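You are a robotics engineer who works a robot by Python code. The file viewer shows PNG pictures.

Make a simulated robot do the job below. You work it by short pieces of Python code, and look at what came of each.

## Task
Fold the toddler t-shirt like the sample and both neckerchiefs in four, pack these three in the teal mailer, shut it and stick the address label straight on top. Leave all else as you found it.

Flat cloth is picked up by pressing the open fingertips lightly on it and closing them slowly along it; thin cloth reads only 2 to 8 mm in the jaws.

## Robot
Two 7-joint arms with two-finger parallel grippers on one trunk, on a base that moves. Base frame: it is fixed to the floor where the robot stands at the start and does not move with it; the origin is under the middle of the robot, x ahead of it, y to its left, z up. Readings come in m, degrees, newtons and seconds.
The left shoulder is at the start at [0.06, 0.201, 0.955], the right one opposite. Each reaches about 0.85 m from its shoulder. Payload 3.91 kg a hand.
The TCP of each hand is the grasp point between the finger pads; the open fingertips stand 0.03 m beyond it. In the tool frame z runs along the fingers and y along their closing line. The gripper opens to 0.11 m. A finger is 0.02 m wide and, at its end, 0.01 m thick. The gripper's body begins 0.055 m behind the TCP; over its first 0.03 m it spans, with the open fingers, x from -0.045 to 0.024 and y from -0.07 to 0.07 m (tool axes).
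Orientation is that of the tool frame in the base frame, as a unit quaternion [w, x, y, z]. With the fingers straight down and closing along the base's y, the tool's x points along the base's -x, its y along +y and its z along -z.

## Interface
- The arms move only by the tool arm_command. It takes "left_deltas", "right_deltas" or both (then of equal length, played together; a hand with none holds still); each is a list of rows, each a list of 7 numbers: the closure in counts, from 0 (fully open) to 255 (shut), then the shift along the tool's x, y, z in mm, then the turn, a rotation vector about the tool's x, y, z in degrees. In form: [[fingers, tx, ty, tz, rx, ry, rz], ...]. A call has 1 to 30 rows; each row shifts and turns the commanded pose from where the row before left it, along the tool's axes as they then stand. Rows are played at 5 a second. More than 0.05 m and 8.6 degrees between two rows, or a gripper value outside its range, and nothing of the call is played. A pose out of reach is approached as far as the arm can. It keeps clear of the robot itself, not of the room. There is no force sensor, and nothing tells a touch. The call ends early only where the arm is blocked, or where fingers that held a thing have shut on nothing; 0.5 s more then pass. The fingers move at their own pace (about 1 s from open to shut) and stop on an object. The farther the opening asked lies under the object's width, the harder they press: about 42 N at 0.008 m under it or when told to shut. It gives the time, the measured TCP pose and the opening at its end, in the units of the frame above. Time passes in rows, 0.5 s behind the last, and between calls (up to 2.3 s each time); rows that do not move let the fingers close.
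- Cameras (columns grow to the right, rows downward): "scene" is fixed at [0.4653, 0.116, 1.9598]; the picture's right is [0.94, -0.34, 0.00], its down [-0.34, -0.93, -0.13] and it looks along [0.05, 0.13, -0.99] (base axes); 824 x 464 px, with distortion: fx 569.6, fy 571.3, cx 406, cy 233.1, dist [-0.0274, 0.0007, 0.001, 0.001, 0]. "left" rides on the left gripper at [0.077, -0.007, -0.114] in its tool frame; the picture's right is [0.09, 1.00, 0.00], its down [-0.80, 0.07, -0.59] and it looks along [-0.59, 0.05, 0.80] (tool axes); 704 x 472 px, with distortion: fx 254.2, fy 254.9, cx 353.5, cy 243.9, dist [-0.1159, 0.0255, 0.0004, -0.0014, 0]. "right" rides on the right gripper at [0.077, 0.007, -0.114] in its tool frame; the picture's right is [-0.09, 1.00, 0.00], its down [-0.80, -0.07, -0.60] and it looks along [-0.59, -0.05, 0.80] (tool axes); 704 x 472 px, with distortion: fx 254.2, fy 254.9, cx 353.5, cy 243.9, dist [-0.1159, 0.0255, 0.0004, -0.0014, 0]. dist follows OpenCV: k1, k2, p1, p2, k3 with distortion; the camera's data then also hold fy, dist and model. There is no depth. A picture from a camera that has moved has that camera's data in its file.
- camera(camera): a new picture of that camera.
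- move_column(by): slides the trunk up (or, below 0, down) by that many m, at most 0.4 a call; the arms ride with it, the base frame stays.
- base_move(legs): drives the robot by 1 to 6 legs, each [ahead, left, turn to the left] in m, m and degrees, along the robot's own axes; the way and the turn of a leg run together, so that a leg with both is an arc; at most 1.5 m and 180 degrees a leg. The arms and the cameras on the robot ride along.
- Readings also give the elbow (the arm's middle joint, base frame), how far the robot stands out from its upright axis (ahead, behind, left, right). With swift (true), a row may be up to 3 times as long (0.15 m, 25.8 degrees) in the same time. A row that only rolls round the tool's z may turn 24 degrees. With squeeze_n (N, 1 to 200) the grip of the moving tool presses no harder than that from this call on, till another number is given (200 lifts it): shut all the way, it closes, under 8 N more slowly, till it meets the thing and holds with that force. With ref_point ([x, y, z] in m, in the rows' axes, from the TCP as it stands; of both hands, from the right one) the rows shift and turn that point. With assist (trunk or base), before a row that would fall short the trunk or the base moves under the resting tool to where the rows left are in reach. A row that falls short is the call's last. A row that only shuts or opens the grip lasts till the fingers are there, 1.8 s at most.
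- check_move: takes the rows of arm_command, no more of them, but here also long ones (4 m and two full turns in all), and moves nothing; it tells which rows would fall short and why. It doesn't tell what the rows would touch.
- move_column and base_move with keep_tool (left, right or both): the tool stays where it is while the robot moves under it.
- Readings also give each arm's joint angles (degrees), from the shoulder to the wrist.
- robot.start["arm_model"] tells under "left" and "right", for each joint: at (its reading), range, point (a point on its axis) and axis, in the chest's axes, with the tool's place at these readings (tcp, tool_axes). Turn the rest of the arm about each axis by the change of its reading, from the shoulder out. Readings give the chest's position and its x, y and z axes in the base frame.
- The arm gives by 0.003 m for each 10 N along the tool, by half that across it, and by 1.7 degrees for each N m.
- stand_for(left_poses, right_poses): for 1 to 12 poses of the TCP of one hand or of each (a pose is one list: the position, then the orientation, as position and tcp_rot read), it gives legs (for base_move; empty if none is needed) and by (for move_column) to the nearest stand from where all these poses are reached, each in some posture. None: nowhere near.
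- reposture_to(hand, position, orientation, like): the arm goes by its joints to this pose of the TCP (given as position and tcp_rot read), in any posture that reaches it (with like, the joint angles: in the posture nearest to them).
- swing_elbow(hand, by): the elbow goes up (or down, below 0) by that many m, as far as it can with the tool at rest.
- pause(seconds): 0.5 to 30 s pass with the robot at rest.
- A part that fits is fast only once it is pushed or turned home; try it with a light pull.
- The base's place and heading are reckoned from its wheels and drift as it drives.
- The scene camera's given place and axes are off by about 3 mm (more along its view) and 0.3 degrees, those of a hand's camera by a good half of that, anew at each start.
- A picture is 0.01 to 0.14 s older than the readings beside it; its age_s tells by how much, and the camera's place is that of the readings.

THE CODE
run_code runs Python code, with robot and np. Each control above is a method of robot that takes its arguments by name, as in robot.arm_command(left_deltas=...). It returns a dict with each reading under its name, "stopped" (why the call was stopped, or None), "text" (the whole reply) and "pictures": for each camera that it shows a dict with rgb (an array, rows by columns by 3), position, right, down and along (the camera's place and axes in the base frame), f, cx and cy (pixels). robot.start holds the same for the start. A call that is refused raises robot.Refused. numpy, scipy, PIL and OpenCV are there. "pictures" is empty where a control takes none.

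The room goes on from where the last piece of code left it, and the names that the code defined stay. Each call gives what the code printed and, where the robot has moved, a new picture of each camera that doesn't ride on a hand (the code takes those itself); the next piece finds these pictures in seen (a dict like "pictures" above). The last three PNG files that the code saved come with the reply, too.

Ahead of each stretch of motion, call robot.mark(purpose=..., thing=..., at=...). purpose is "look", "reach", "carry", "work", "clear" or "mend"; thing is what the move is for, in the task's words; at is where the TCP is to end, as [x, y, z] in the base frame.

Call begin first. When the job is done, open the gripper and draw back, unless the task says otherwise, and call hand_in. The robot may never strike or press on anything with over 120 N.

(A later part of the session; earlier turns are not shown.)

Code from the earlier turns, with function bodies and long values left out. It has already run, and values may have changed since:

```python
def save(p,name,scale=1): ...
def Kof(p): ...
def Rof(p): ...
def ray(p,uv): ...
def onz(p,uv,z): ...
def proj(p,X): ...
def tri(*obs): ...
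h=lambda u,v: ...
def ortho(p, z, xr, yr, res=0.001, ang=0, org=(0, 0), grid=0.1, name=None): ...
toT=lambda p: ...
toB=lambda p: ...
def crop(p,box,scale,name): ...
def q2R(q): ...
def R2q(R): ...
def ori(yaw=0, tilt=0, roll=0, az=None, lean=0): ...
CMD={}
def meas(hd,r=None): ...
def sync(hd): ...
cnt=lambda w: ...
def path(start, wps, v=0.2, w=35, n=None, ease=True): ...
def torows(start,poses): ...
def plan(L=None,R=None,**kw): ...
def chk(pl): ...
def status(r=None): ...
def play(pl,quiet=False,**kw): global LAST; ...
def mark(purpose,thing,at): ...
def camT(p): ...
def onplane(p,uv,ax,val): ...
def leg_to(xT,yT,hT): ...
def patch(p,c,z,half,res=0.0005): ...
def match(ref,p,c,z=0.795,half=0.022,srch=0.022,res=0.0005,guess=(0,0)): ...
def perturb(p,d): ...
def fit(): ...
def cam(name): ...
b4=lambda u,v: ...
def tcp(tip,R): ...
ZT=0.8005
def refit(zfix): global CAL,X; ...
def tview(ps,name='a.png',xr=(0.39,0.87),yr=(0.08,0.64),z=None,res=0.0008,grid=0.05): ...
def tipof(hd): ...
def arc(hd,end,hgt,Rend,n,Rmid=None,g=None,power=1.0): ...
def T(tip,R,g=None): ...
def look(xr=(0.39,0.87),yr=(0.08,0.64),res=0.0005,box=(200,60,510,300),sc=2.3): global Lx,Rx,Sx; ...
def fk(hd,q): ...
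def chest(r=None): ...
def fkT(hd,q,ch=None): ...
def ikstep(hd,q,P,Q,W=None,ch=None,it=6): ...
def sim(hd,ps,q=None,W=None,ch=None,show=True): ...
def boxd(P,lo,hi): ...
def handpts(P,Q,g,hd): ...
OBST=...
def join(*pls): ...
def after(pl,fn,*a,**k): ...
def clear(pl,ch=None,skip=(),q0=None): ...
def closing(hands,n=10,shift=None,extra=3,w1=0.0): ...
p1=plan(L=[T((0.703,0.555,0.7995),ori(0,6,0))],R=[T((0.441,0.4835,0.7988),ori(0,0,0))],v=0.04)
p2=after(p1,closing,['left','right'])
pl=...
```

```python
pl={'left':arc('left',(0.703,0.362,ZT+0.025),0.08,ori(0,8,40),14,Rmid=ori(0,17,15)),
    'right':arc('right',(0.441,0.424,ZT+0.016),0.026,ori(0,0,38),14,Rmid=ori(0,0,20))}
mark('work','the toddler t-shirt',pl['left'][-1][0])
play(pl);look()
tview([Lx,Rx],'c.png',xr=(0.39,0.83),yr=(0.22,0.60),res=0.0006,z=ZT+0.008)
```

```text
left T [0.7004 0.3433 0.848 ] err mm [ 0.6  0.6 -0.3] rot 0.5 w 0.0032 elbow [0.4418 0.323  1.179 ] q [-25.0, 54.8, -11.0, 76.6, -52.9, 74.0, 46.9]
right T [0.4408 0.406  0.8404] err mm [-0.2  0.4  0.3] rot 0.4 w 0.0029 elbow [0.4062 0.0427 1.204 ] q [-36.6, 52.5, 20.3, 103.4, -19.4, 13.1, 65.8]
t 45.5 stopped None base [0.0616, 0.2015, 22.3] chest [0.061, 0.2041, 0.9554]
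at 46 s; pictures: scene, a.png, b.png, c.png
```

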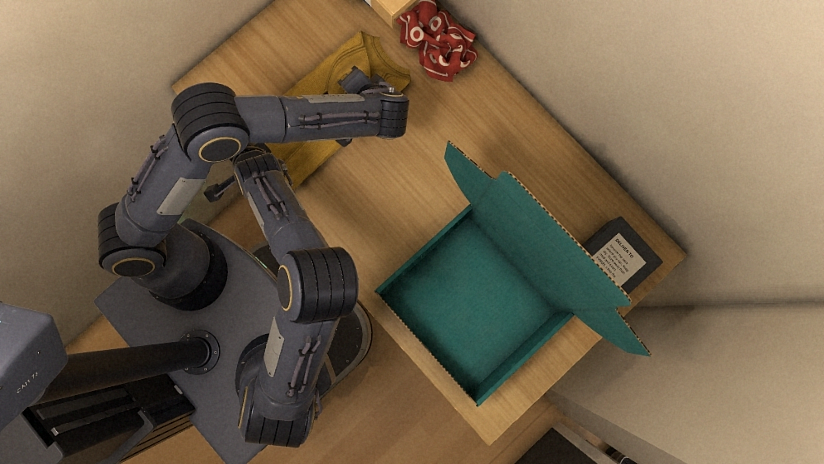

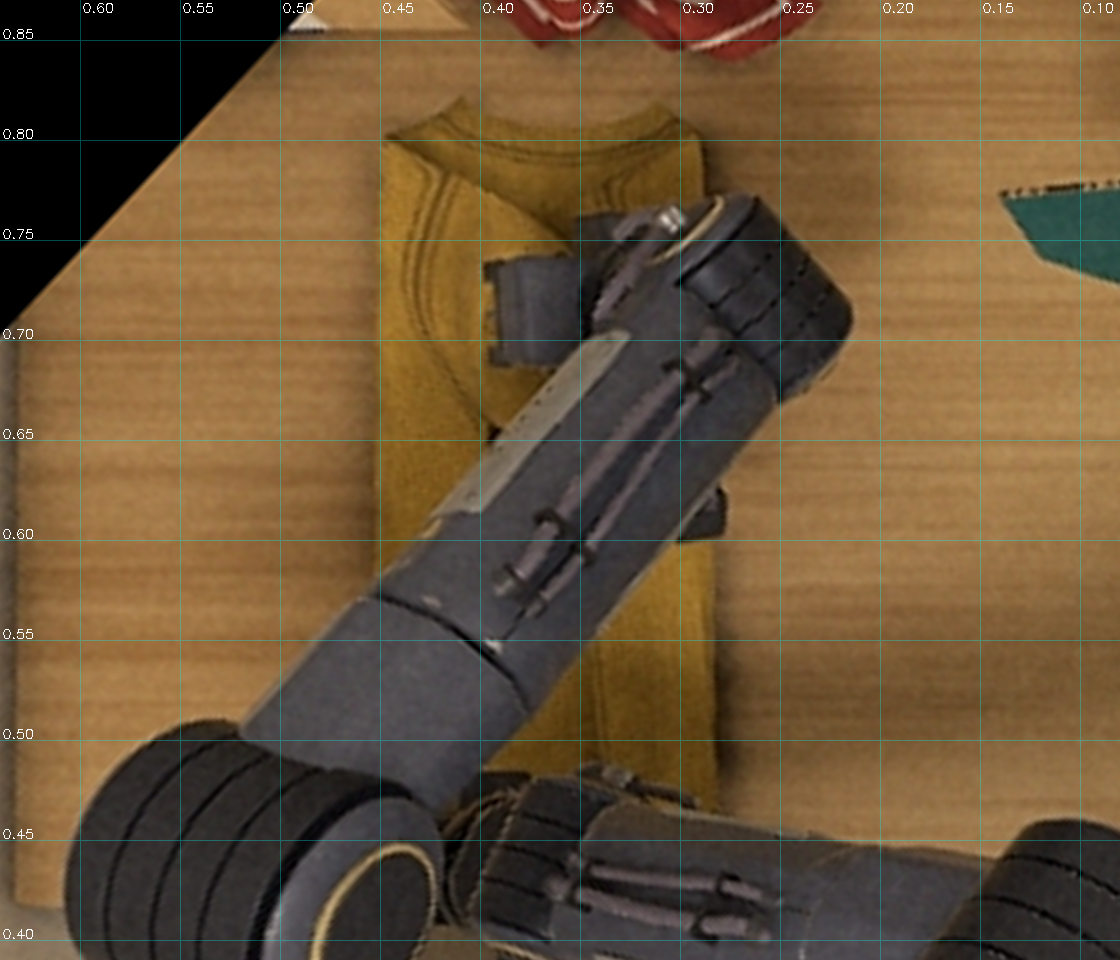

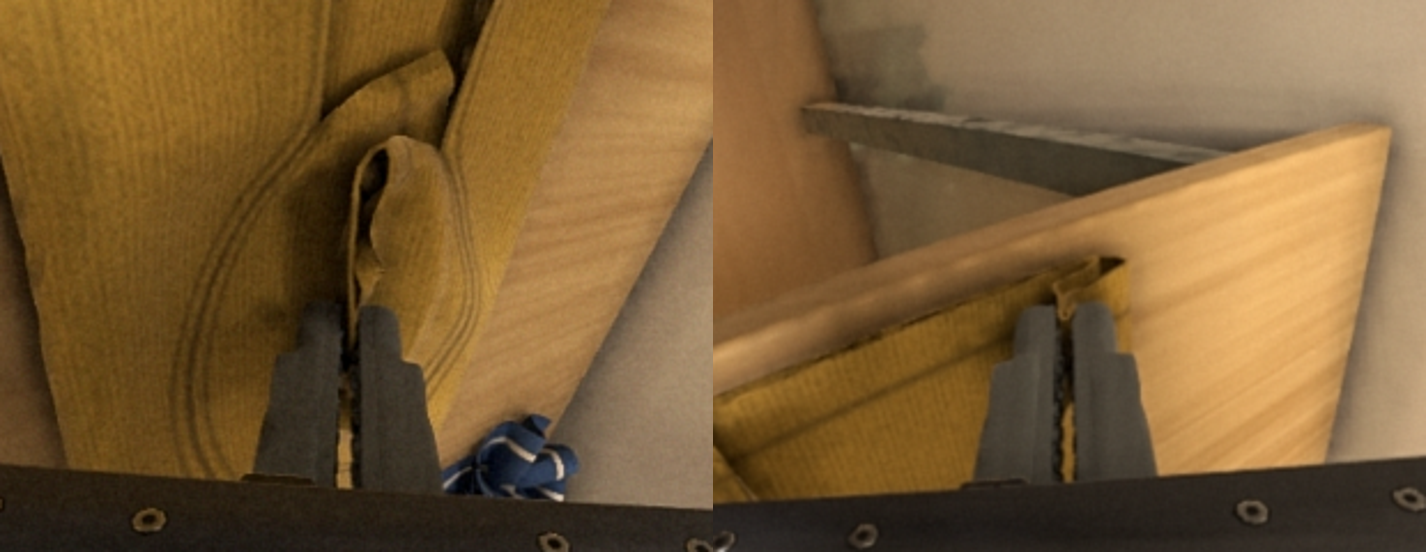

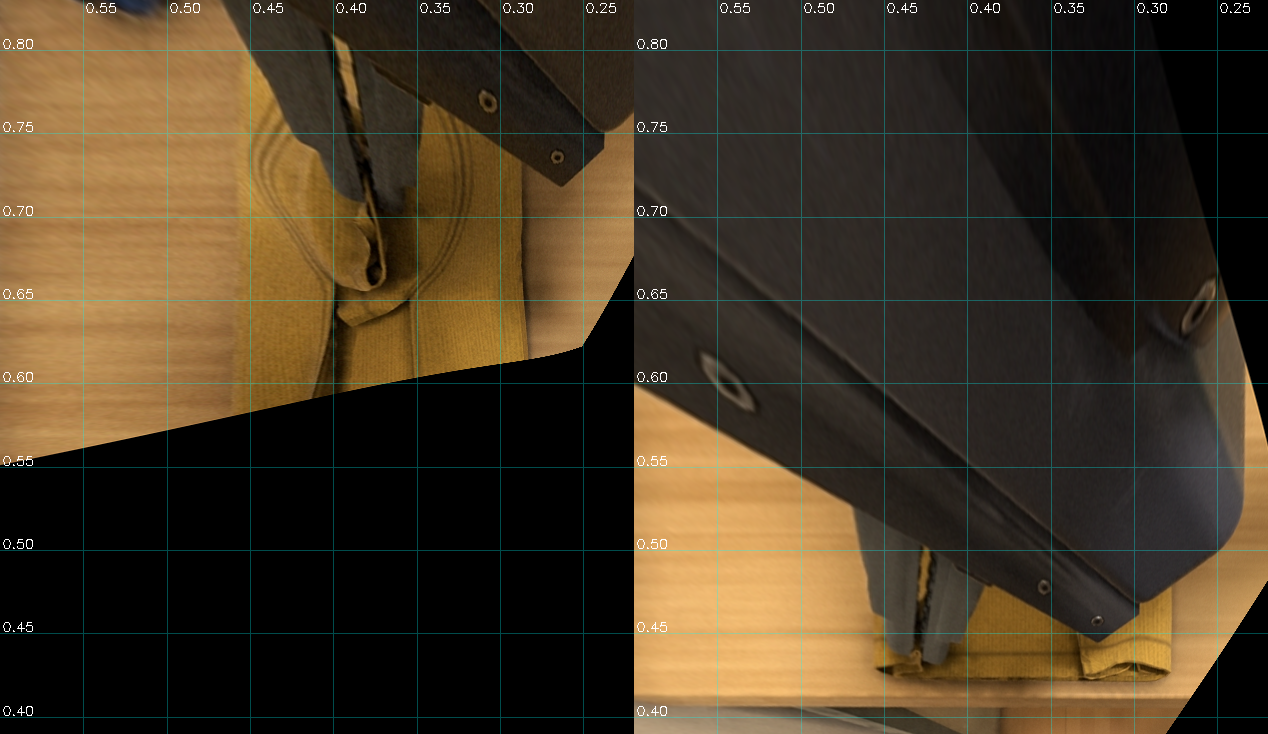

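```python
tl,tr=tipof('left'),tipof('right')
p0=plan(L=[T(tl+[0,-0.002,0.003],ori(0,8,36),0.020),T(tl+[0,-0.008,0.002],ori(0,8,28),0.022)],
        R=[T(tr+[0,-0.002,0.003],ori(0,0,34),0.020),T(tr+[0,-0.008,0.002],ori(0,0,28),0.022)],v=0.02,w=15)
p1=after(p0,plan,L=[T((0.703,0.338,ZT+0.022),ori(0,5,10),0.024),T((0.703,0.295,ZT+0.020),ori(0,3,5),0.024)],
        R=[T((0.441,0.403,ZT+0.0135),ori(0,0,10),0.024),T((0.441,0.368,ZT+0.013),ori(0,0,5),0.024)],v=0.05,w=25)
HL=lambda lean,t=5:ori(-90,t,az=0,lean=lean)
HR=lambda lean,t=5:ori(90,t,az=0,lean=lean)
p2=after(p1,plan,L=[T((0.68,0.30,ZT+0.05),ori(-15,5,0),0.03),T((0.57,0.41,ZT+0.06),ori(-55,5,0),0.04),T((0.441,0.437,ZT+0.035),HL(6),0.042)],
        R=[T((0.441,0.35,ZT+0.035),ori(12,0,0),0.03),T((0.441,0.31,ZT+0.04),ori(45,4,0),0.04),T((0.441,0.299,ZT+0.035),HR(6),0.042)],v=0.18,w=40)
pl=join(p0,p1,p2);clear(pl);chk(pl)
```

```text
left end q [ 32.  -2.  19. 132. -19.  42. -90.] elbow [0.1835 0.4772 1.2749] max elbow y 0.508 wrist [0.4165 0.4575 1.0683] err 0.0000
    {'bodyZ': (43, 0), 'tipZ': (15, 1), 'shelf': (34, 14)}
right end q [-35.  45.  29. 104. -42.  54.  -2.] elbow [0.389  0.0109 1.2261] max elbow y 0.105 wrist [0.4165 0.2786 1.0683] err 0.0000
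    {'bodyZ': (39, 0), 'tipZ': (8, 1)}
    arms apart 5 13
rows [27, 27] every row is in reach
at 46 s; pictures: scene
```

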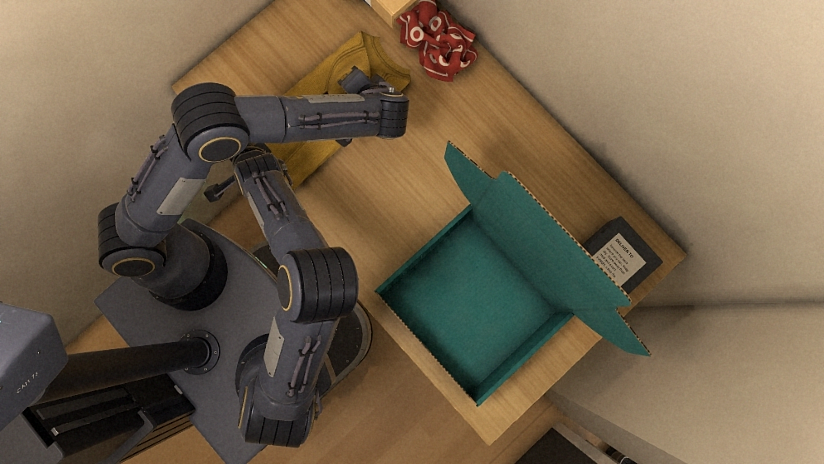

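```python
p1=after(p0,plan,L=[T((0.703,0.338,ZT+0.022),ori(0,5,10),0.024),T((0.703,0.295,ZT+0.020),ori(0,5,5),0.024)],
        R=[T((0.441,0.403,ZT+0.0135),ori(0,0,14),0.024),T((0.441,0.368,ZT+0.013),ori(0,0,12),0.024)],v=0.05,w=25)
p2=after(p1,plan,L=[T((0.68,0.31,ZT+0.06),ori(-15,8,0),0.03),T((0.57,0.42,ZT+0.065),ori(-55,5,0),0.04),T((0.441,0.437,ZT+0.035),HL(6),0.042)],
        R=[T((0.441,0.335,ZT+0.03),ori(12,2,13),0.03),T((0.441,0.30,ZT+0.035),ori(45,10,10),0.04),T((0.441,0.299,ZT+0.035),HR(6),0.042)],v=0.18,w=40)
pl=join(p0,p1,p2);clear(pl);chk(pl)
mark('reach','the toddler t-shirt',pl['left'][-1][0])
play(pl);look(box=(150,30,560,300),sc=1.9)
tview([Lx,Rx],'c.png',xr=(0.39,0.70),yr=(0.24,0.50),res=0.0004,z=ZT+0.008,grid=0.02)
```

```text
left end q [ 31.  -2.  19. 132. -19.  42. -90.] elbow [0.1835 0.4773 1.2749] max elbow y 0.509 wrist [0.4165 0.4575 1.0683] err 0.0000
    {'bodyZ': (43, 0), 'tipZ': (15, 1), 'shelf': (40, 14)}
right end q [-34.  46.  30. 104. -44.  55.  -2.] elbow [0.3933 0.0088 1.2233] max elbow y 0.092 wrist [0.4165 0.2786 1.0683] err 0.0000
    {'bodyZ': (39, 0), 'tipZ': (8, 6)}
    arms apart 20 8
rows [27, 27] every row is in reach
left T [0.4388 0.441  0.8639] err mm [ 0.9  1.4 -1.3] rot 0.1 w 0.0422 elbow [0.1829 0.4773 1.274 ] q [31.2, -1.9, 18.8, 131.7, -19.0, 42.3, -90.4]
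right T [0.4377 0.2975 0.865 ] err mm [-0.1  1.1 -0.2] rot 0.3 w 0.0419 elbow [0.3899 0.0105 1.225 ] q [-34.5, 45.4, 29.8, 103.5, -43.0, 54.9, -1.7]
t 51.5 stopped None base [0.0616, 0.2016, 22.3] chest [0.06, 0.2043, 0.9547]
at 52 s; pictures: scene, a.png, b.png, c.png
```

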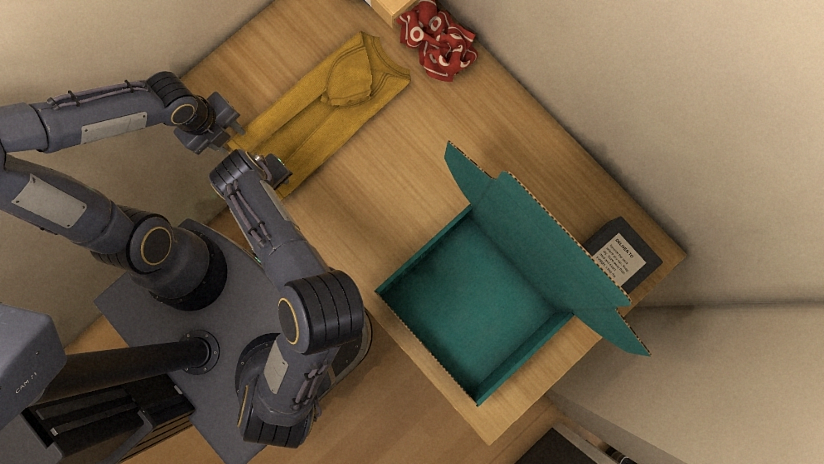

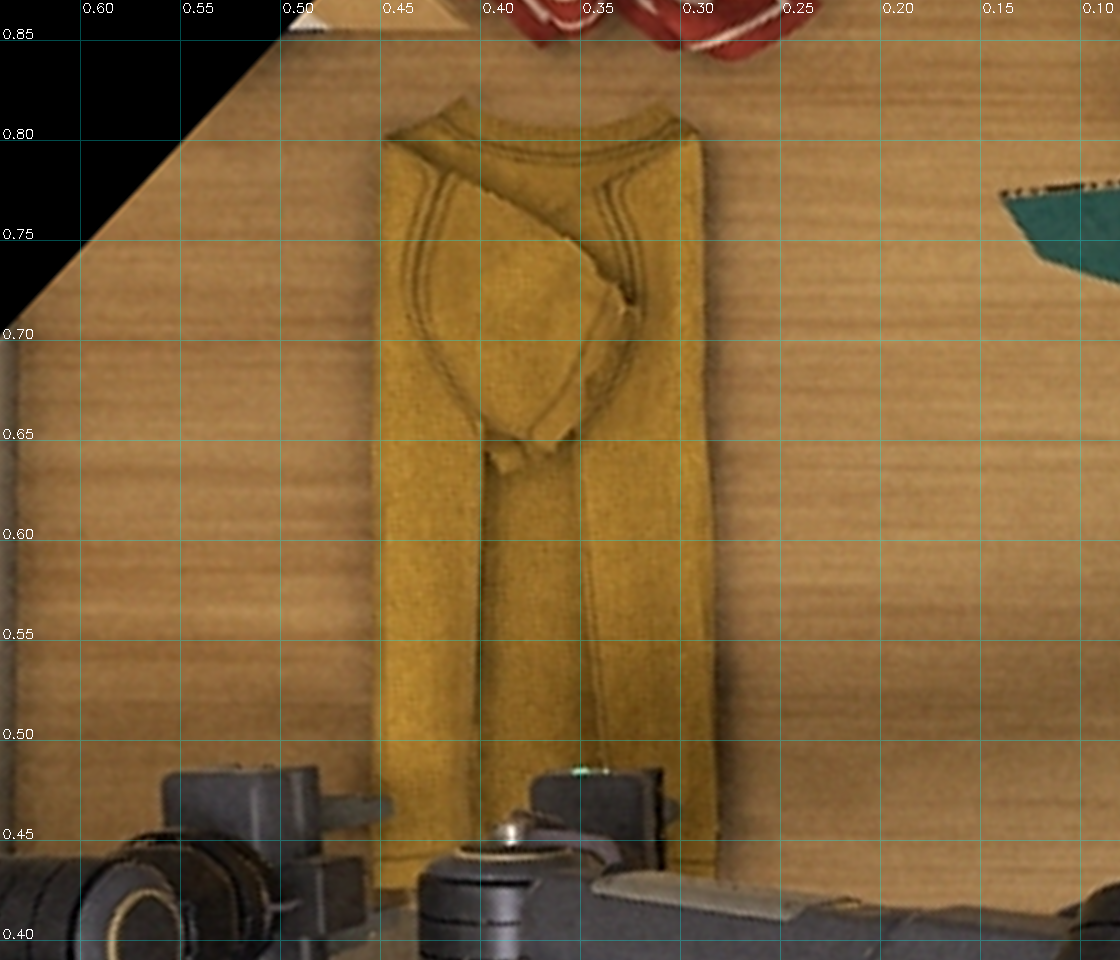

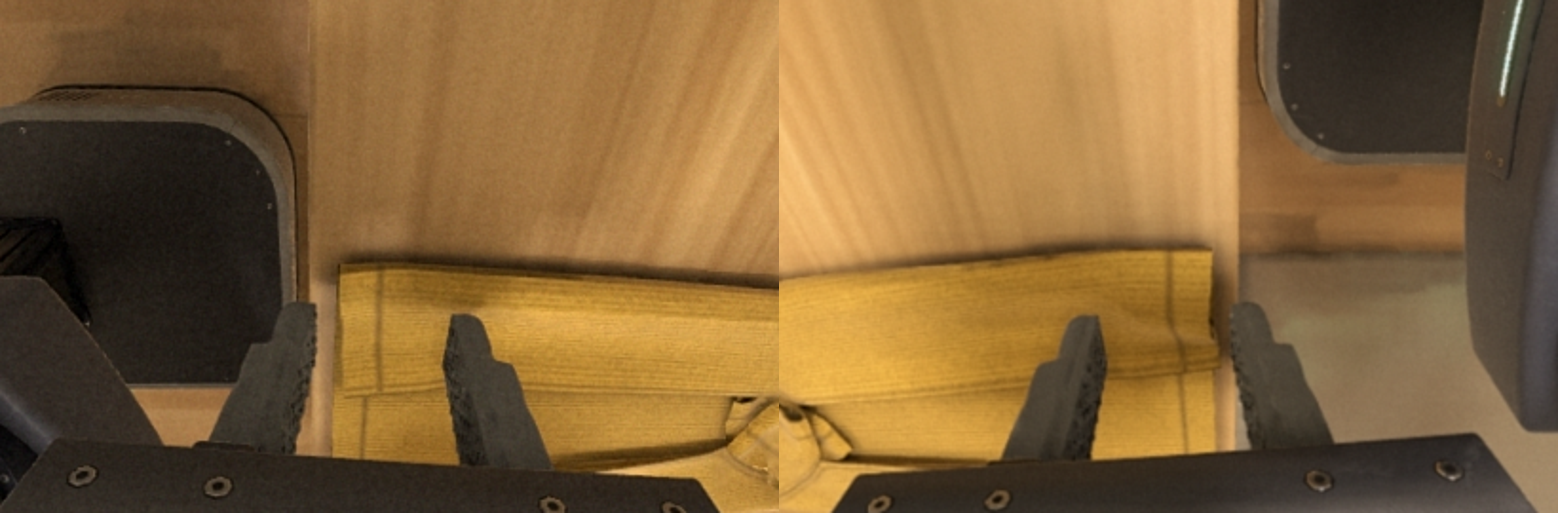

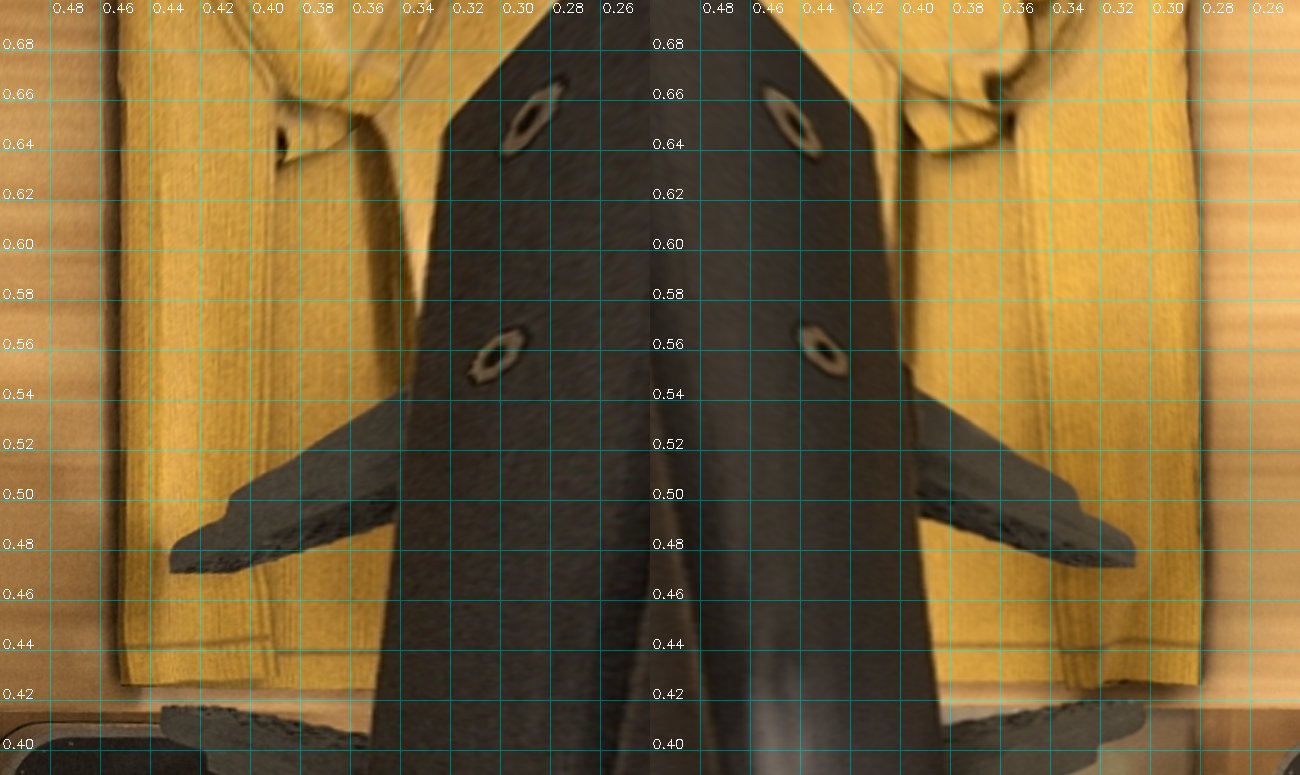

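```python
p1=plan(L=[T((0.4425,0.433,0.8005),HL(6))],R=[T((0.4425,0.300,0.8005),HR(6))],v=0.05)
p2=after(p1,closing,['left','right'])
pl=join(p1,p2)
mark('work','the toddler t-shirt',pl['left'][-1][0])
play(pl);look(box=(250,130,460,280),sc=3.6)
```

```text
STOPPED clock: 54.6
left_position: [0.2406, 0.5705, 0.8327]
left_tcp_rot: [0.06, 0.559, 0.827, 0.016]
left_width: 0.0282
left_joint angles: [31.0, 3.8, 18.2, 133.9, -25.6, 36.3, -84.1]
left_elbow: [0.01, 0.537, 1.268]
right_position: [0.292, 0.4421, 0.8329]
right_tcp_rot: [-0.063, 0.83, -0.555, -0.007]
right_width: 0.0288
right_joint angles: [-35.0, 48.9, 27.4, 104.7, -45.6, 50.5, 0.3]
right_elbow: [0.361, 0.174, 1.214]
left joints allow a turn about the tool's z of: [90.0, -260.0]
right joints allow a turn about the tool's z of: [230.0, -190.0]
trunk travel left (down, up): [-0.399, 0.191]
robot x, y, heading: [0.0618, 0.2016, 22.3]
stands out: [0.36, 0.29, 0.4, 0.3]
chest position: [0.0601, 0.2041, 0.9545]
chest axes: [[0.9268, 0.3756, -0.001], [-0.3756, 0.9268, -0.0008], [0.0006, 0.0011, 1.0]]
stopped in row 8 (left hand): the held thing left the tool; the commanded pose is now the measured one
left T [0.4383 0.4373 0.8327] err mm [-1.1  1.7  2. ] rot 0.7 w 0.0282 elbow [0.2122 0.4934 1.268 ] q [31.0, 3.8, 18.2, 133.9, -25.6, 36.3, -84.1]
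right T [0.4374 0.299  0.8329] err mm [-2.   1.6  2.2] rot 0.5 w 0.0288 elbow [0.4    0.0247 1.214 ] q [-35.0, 48.9, 27.4, 104.7, -45.6, 50.5, 0.3]
t 54.6 stopped stopped in row 8 (left hand): the held thing left the tool; the commanded pose is now the measured one base [0.0618, 0.2016, 22.3] chest [0.0601, 0.2041, 0.9545]
Traceback (most recent call last):
  File "code31", line 6, in <module>
    play(pl);look(box=(250,130,460,280),sc=3.6)
    ~~~~^^^^
  File "code5", line 78, in play
    raise RuntimeError('stopped')
RuntimeError: stopped
at 55 s; pictures: scene
```

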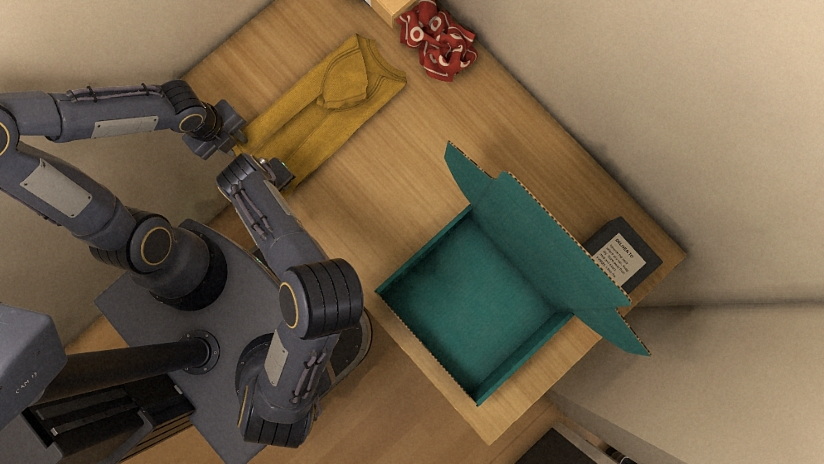

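```python
look(box=(250,130,460,280),sc=3.6)
```

```text
at 55 s; pictures: a.png, b.png
```

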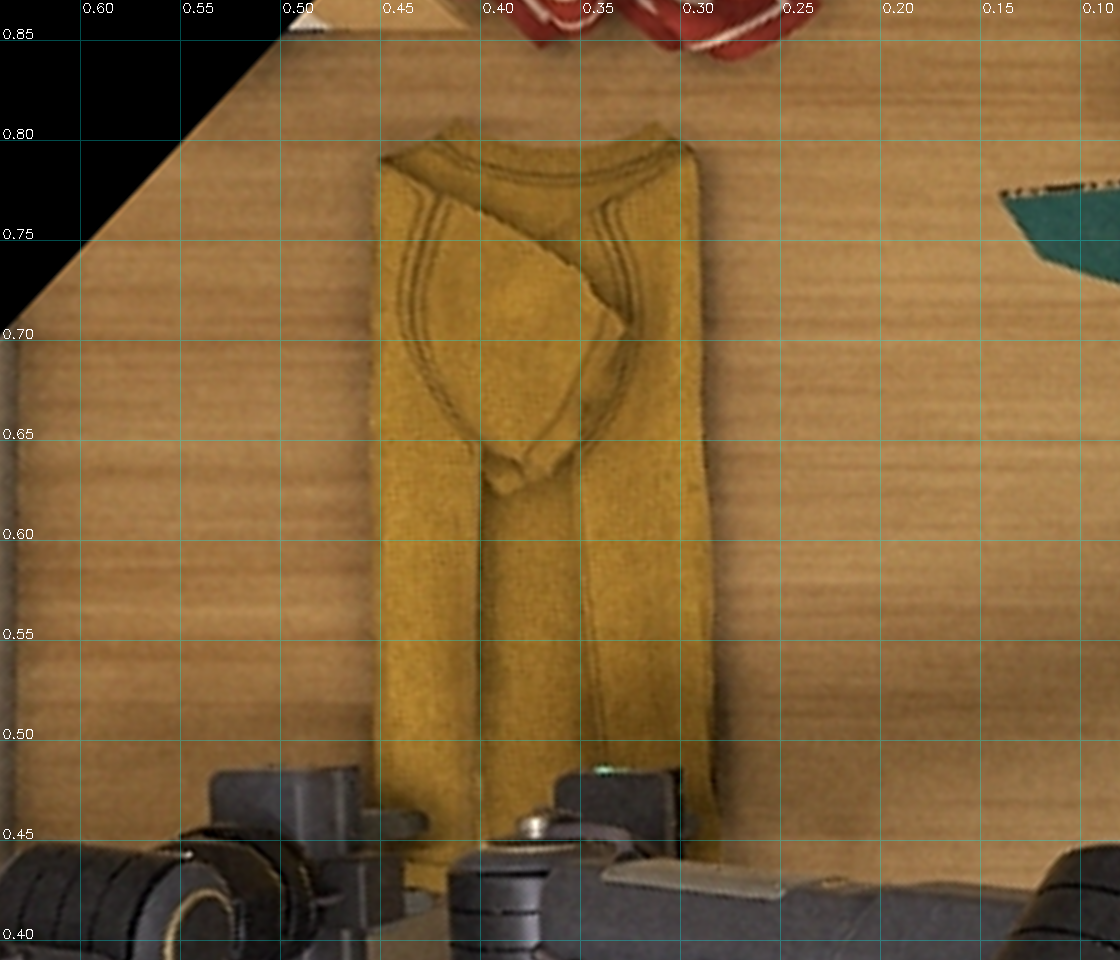

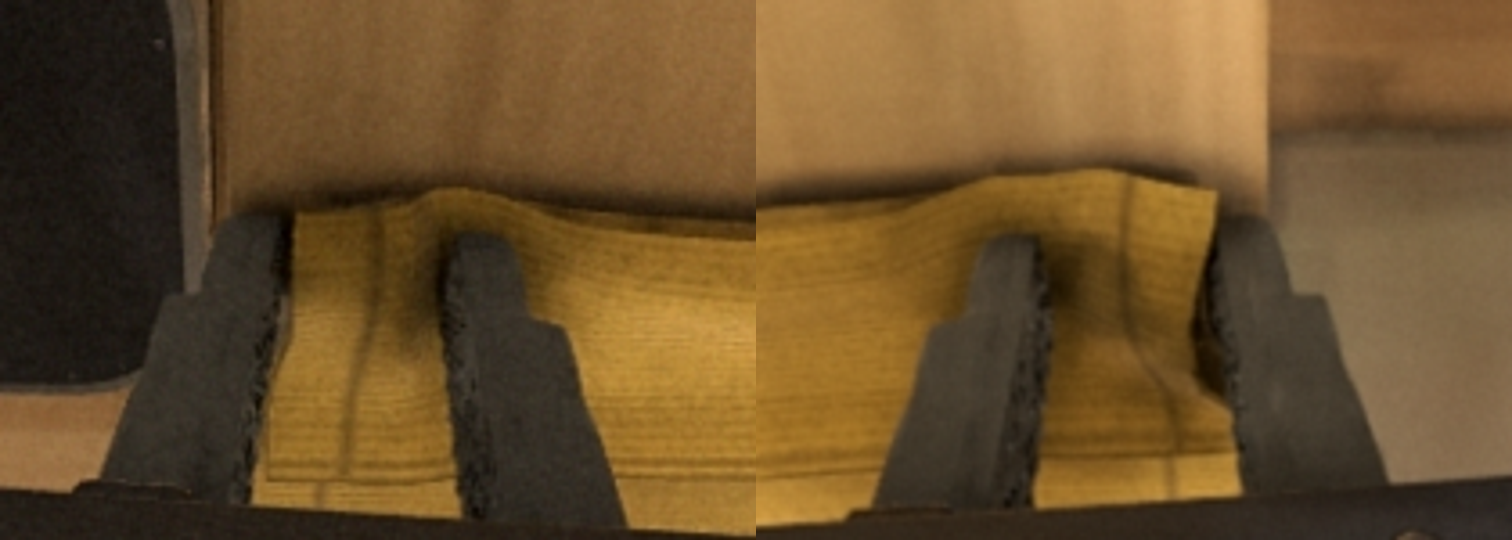

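```python
for hd in('left','right'): CMD[hd][2]=0.028
pl=closing(['left','right'],n=5,extra=3)
for hd in pl: pl[hd]=[(p+[0,0,-0.001],R,g) for p,R,g in pl[hd]]
play(pl);look(box=(250,130,460,280),sc=3.6)
```

```text
left T [0.4391 0.4368 0.833 ] err mm [ 0.8 -0.5  1. ] rot 0.7 w 0.0064 elbow [0.2109 0.4929 1.268 ] q [31.0, 3.6, 18.1, 134.2, -25.6, 35.4, -84.1]
right T [0.4371 0.299  0.8334] err mm [-0.3  0.   1.2] rot 0.5 w 0.0067 elbow [0.3987 0.0242 1.215 ] q [-35.2, 48.7, 27.2, 105.0, -45.9, 50.2, 0.7]
t 61.8 stopped None base [0.0616, 0.2016, 22.3] chest [0.0599, 0.204, 0.9548]
at 62 s; pictures: scene, a.png, b.png
```

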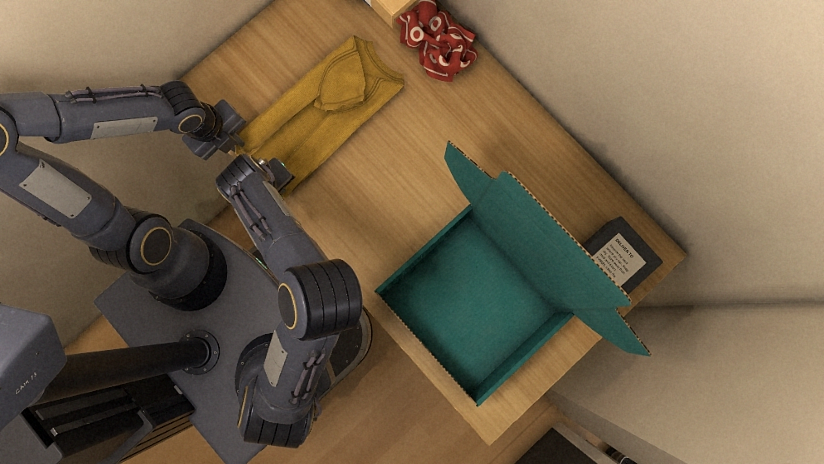

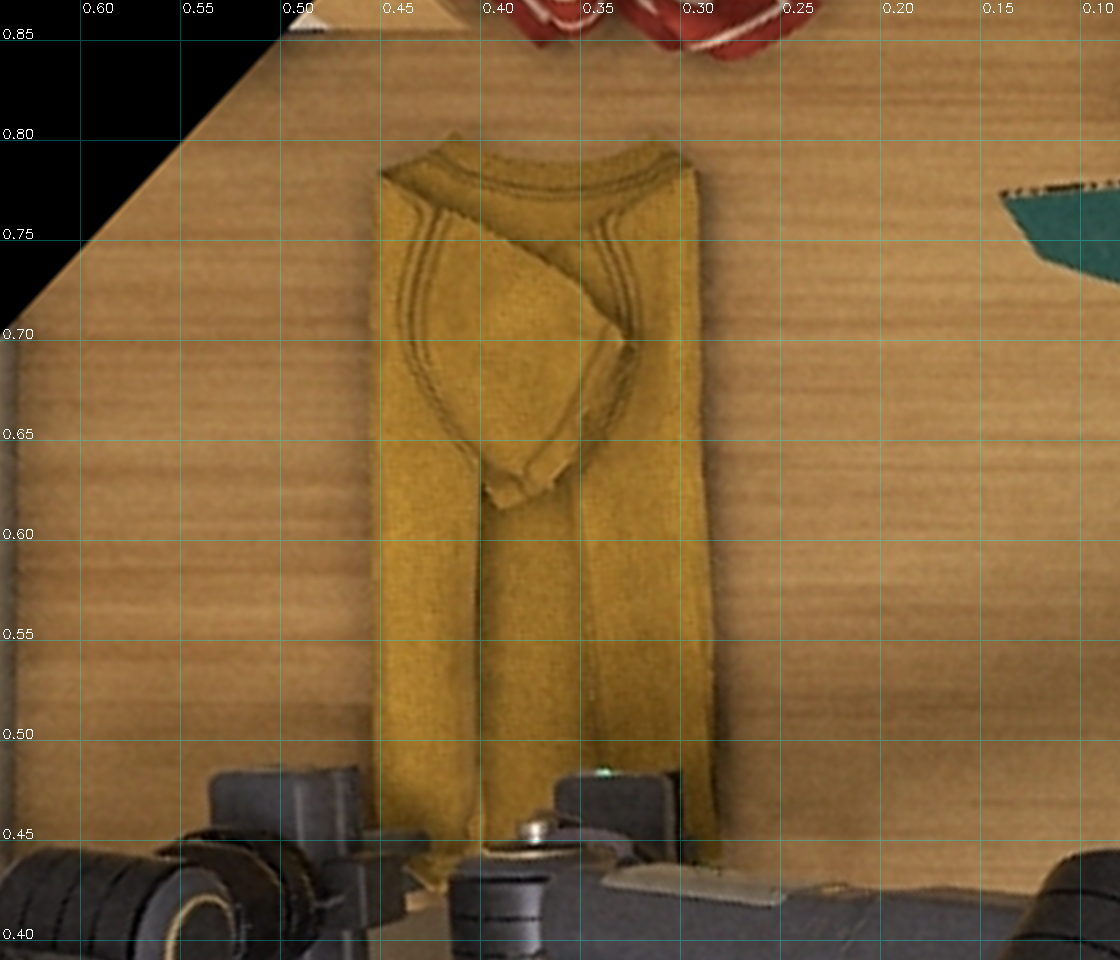

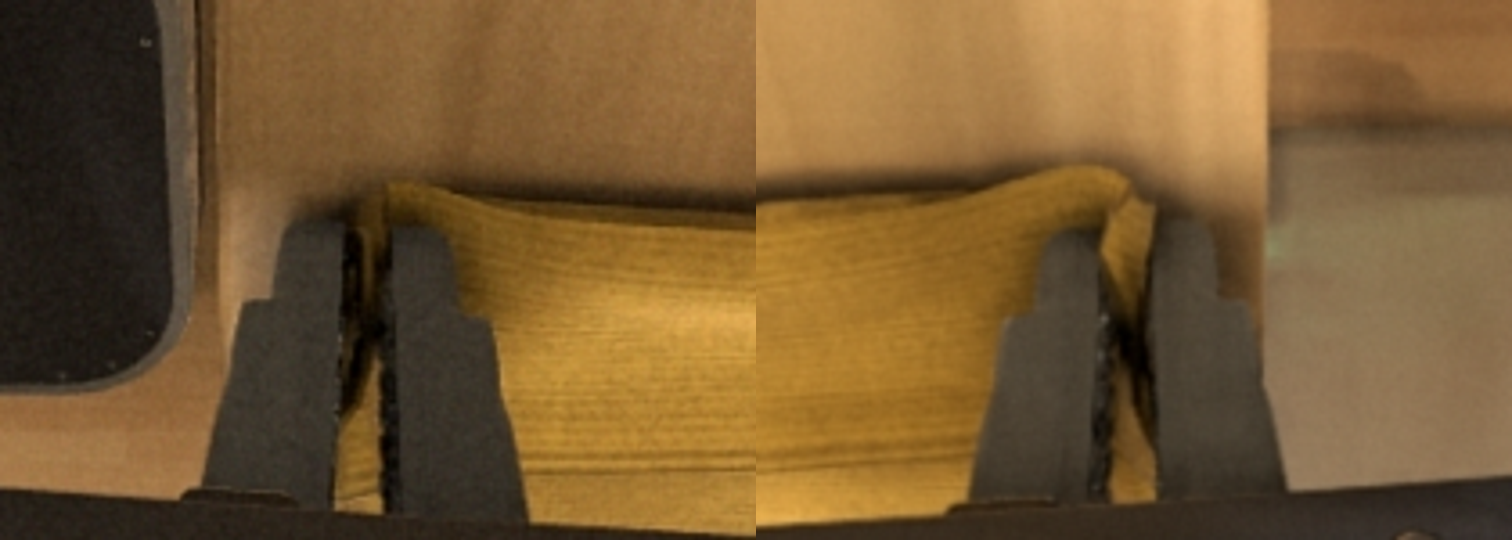

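```python
pl={'left':arc('left',(0.7475,0.436,ZT+0.032),0.122,HL(15),18,Rmid=HL(0)),
    'right':arc('right',(0.7475,0.303,ZT+0.032),0.122,HR(15),18,Rmid=HR(0))}
clear(pl);chk(pl)
```

```text
left end q [ 18.  41.  21.  76. -34.  53. -79.] elbow [0.4026 0.5199 1.1705] max elbow y 0.520 wrist [0.6868 0.4565 1.0586] err 0.0000
    {'tipZ': (14, 0), 'shelf': (17, 14)}
right end q [-25.  71.  25.  46. -48.  68. -40.] elbow [0.4807 0.0531 1.1047] max elbow y 0.054 wrist [0.6869 0.2826 1.0586] err 0.0000
    {'tipZ': (14, 0), 'shelf': (17, 14)}
    arms apart 56 0
rows [18, 18] every row is in reach
at 62 s; pictures: scene
```

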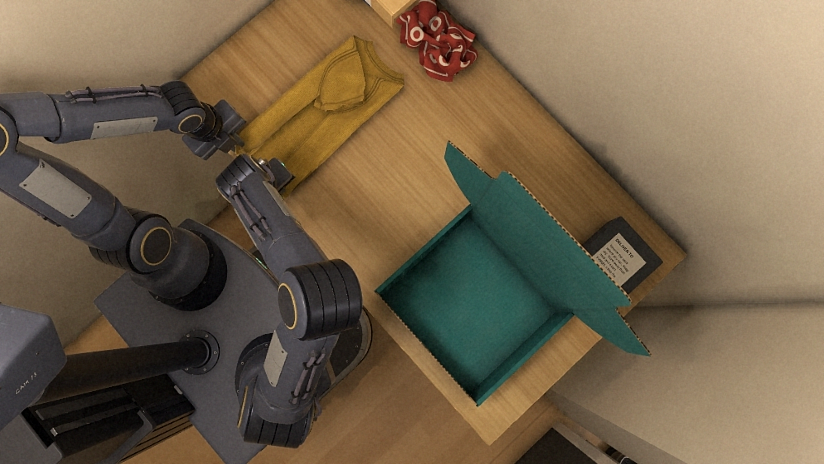

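```python
pl={'left':arc('left',(0.7475,0.436,ZT+0.032),0.122,HL(17),18,Rmid=HL(5)),
    'right':arc('right',(0.7475,0.303,ZT+0.032),0.122,HR(17),18,Rmid=HR(5))}
clear(pl)
mark('work','the toddler t-shirt',pl['left'][-1][0])
play(pl);look(box=(100,60,604,300),sc=1.6)
tview([Lx,Rx],'c.png',xr=(0.55,0.85),yr=(0.24,0.50),res=0.0004,z=ZT+0.008,grid=0.02)
```

```text
left end q [ 19.  40.  21.  78. -35.  50. -79.] elbow [0.3976 0.5207 1.1747] max elbow y 0.521 wrist [0.679  0.4565 1.0564] err 0.0000
    {'tipZ': (14, 0), 'shelf': (27, 15)}
right end q [-25.  70.  24.  49. -50.  65. -38.] elbow [0.4785 0.0499 1.1107] max elbow y 0.050 wrist [0.6791 0.2826 1.0564] err 0.0000
    {'tipZ': (14, 0), 'shelf': (27, 15)}
    arms apart 56 0
left T [0.7389 0.4388 0.8615] err mm [0.1 0.2 0.4] rot 0.2 w 0.0061 elbow [0.3949 0.5204 1.177 ] q [18.6, 39.3, 20.6, 78.4, -34.3, 50.0, -79.0]
right T [0.7387 0.2998 0.861 ] err mm [-0.  -0.6 -0.1] rot 0.3 w 0.0038 elbow [0.4772 0.0472 1.115 ] q [-25.1, 68.8, 23.6, 50.4, -49.0, 64.5, -38.2]
t 66.4 stopped None base [0.0616, 0.2016, 22.3] chest [0.0612, 0.2049, 0.9543]
at 66 s; pictures: scene, a.png, b.png, c.png
```

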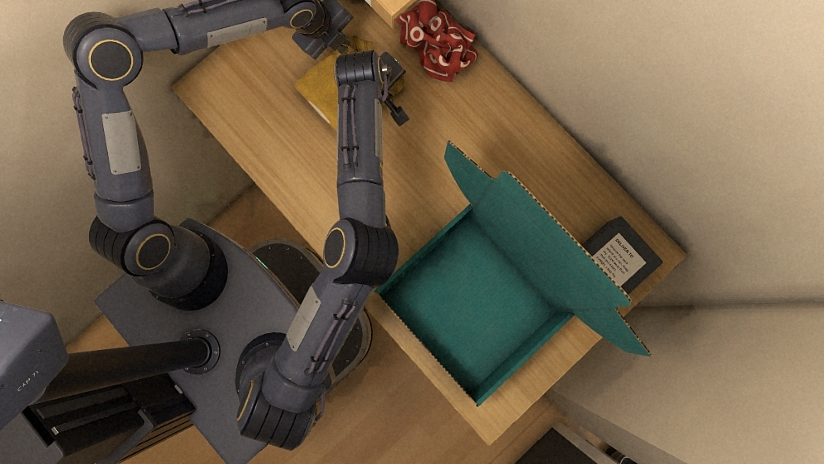

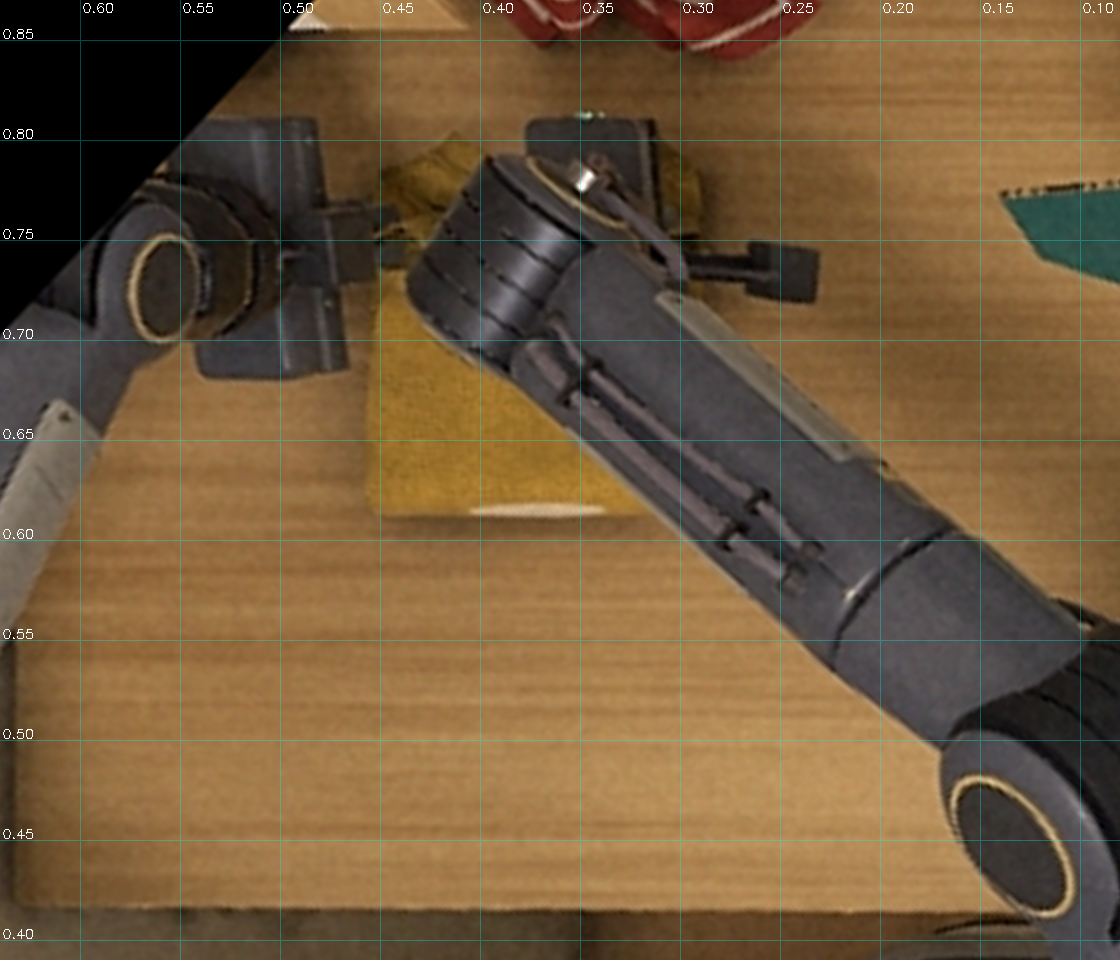

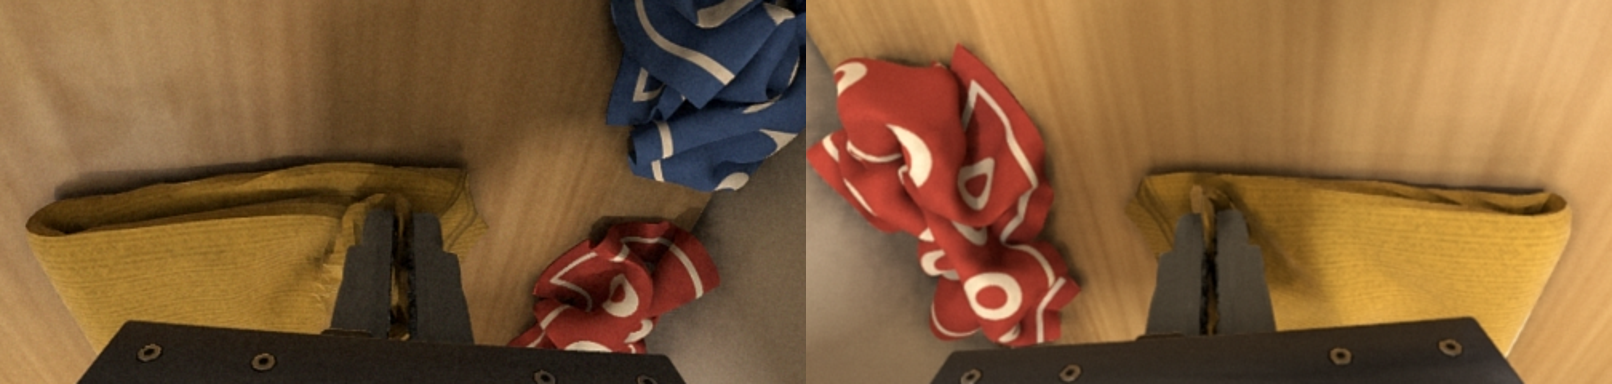

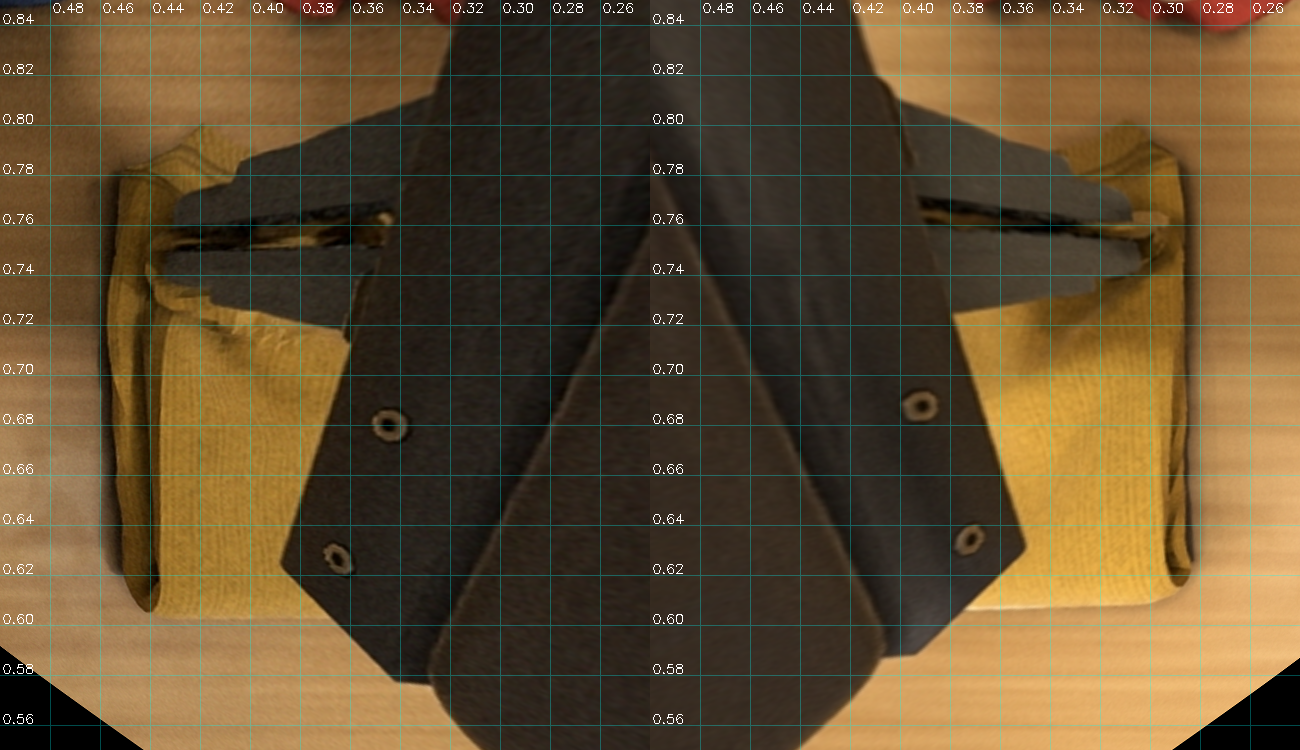

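```python
NK=[(Lx,Rx,Sx)]
p0=plan(L=[T((0.750,0.436,ZT+0.034),HL(17),0.020),T((0.756,0.436,ZT+0.033),HL(19),0.024)],
        R=[T((0.750,0.303,ZT+0.034),HR(17),0.020),T((0.756,0.303,ZT+0.033),HR(19),0.024)],v=0.02,w=15)
p1=after(p0,plan,L=[T((0.802,0.436,ZT+0.032),HL(28),0.024)],R=[T((0.802,0.303,ZT+0.032),HR(28),0.024)],v=0.05,w=25)
pl=join(p0,p1);clear(pl);chk(pl)
mark('work','the toddler t-shirt',pl['left'][-1][0])
play(pl);look(box=(100,30,604,300),sc=1.6);NK.append((Lx,Rx,Sx))
```

```text
left end q [ 18.  43.  20.  76. -38.  38. -78.] elbow [0.4124 0.5188 1.1626] max elbow y 0.521 wrist [0.692  0.4565 1.0392] err 0.0000
    {'tipZ': (21, 9), 'shelf': (40, 1)}
right end q [-26.  72.  20.  46. -55.  56. -37.] elbow [0.4812 0.0613 1.1013] max elbow y 0.061 wrist [0.6921 0.2826 1.0392] err 0.0000
    {'tipZ': (21, 9), 'shelf': (40, 1)}
    arms apart 57 0
rows [10, 10] every row is in reach
left T [0.7876 0.4388 0.8593] err mm [-0.4  0.2  0.4] rot 0.5 w 0.0243 elbow [0.4086 0.5169 1.166 ] q [17.8, 42.2, 19.1, 76.5, -38.0, 37.4, -77.3]
right T [0.788  0.299  0.8588] err mm [ 0.  -1.4 -0.1] rot 0.4 w 0.0227 elbow [0.4782 0.0576 1.106 ] q [-26.1, 71.0, 18.9, 47.6, -55.1, 55.3, -36.8]
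t 68.9 stopped None base [0.0616, 0.2015, 22.3] chest [0.0613, 0.2049, 0.9543]
at 69 s; pictures: scene, a.png, b.png
```

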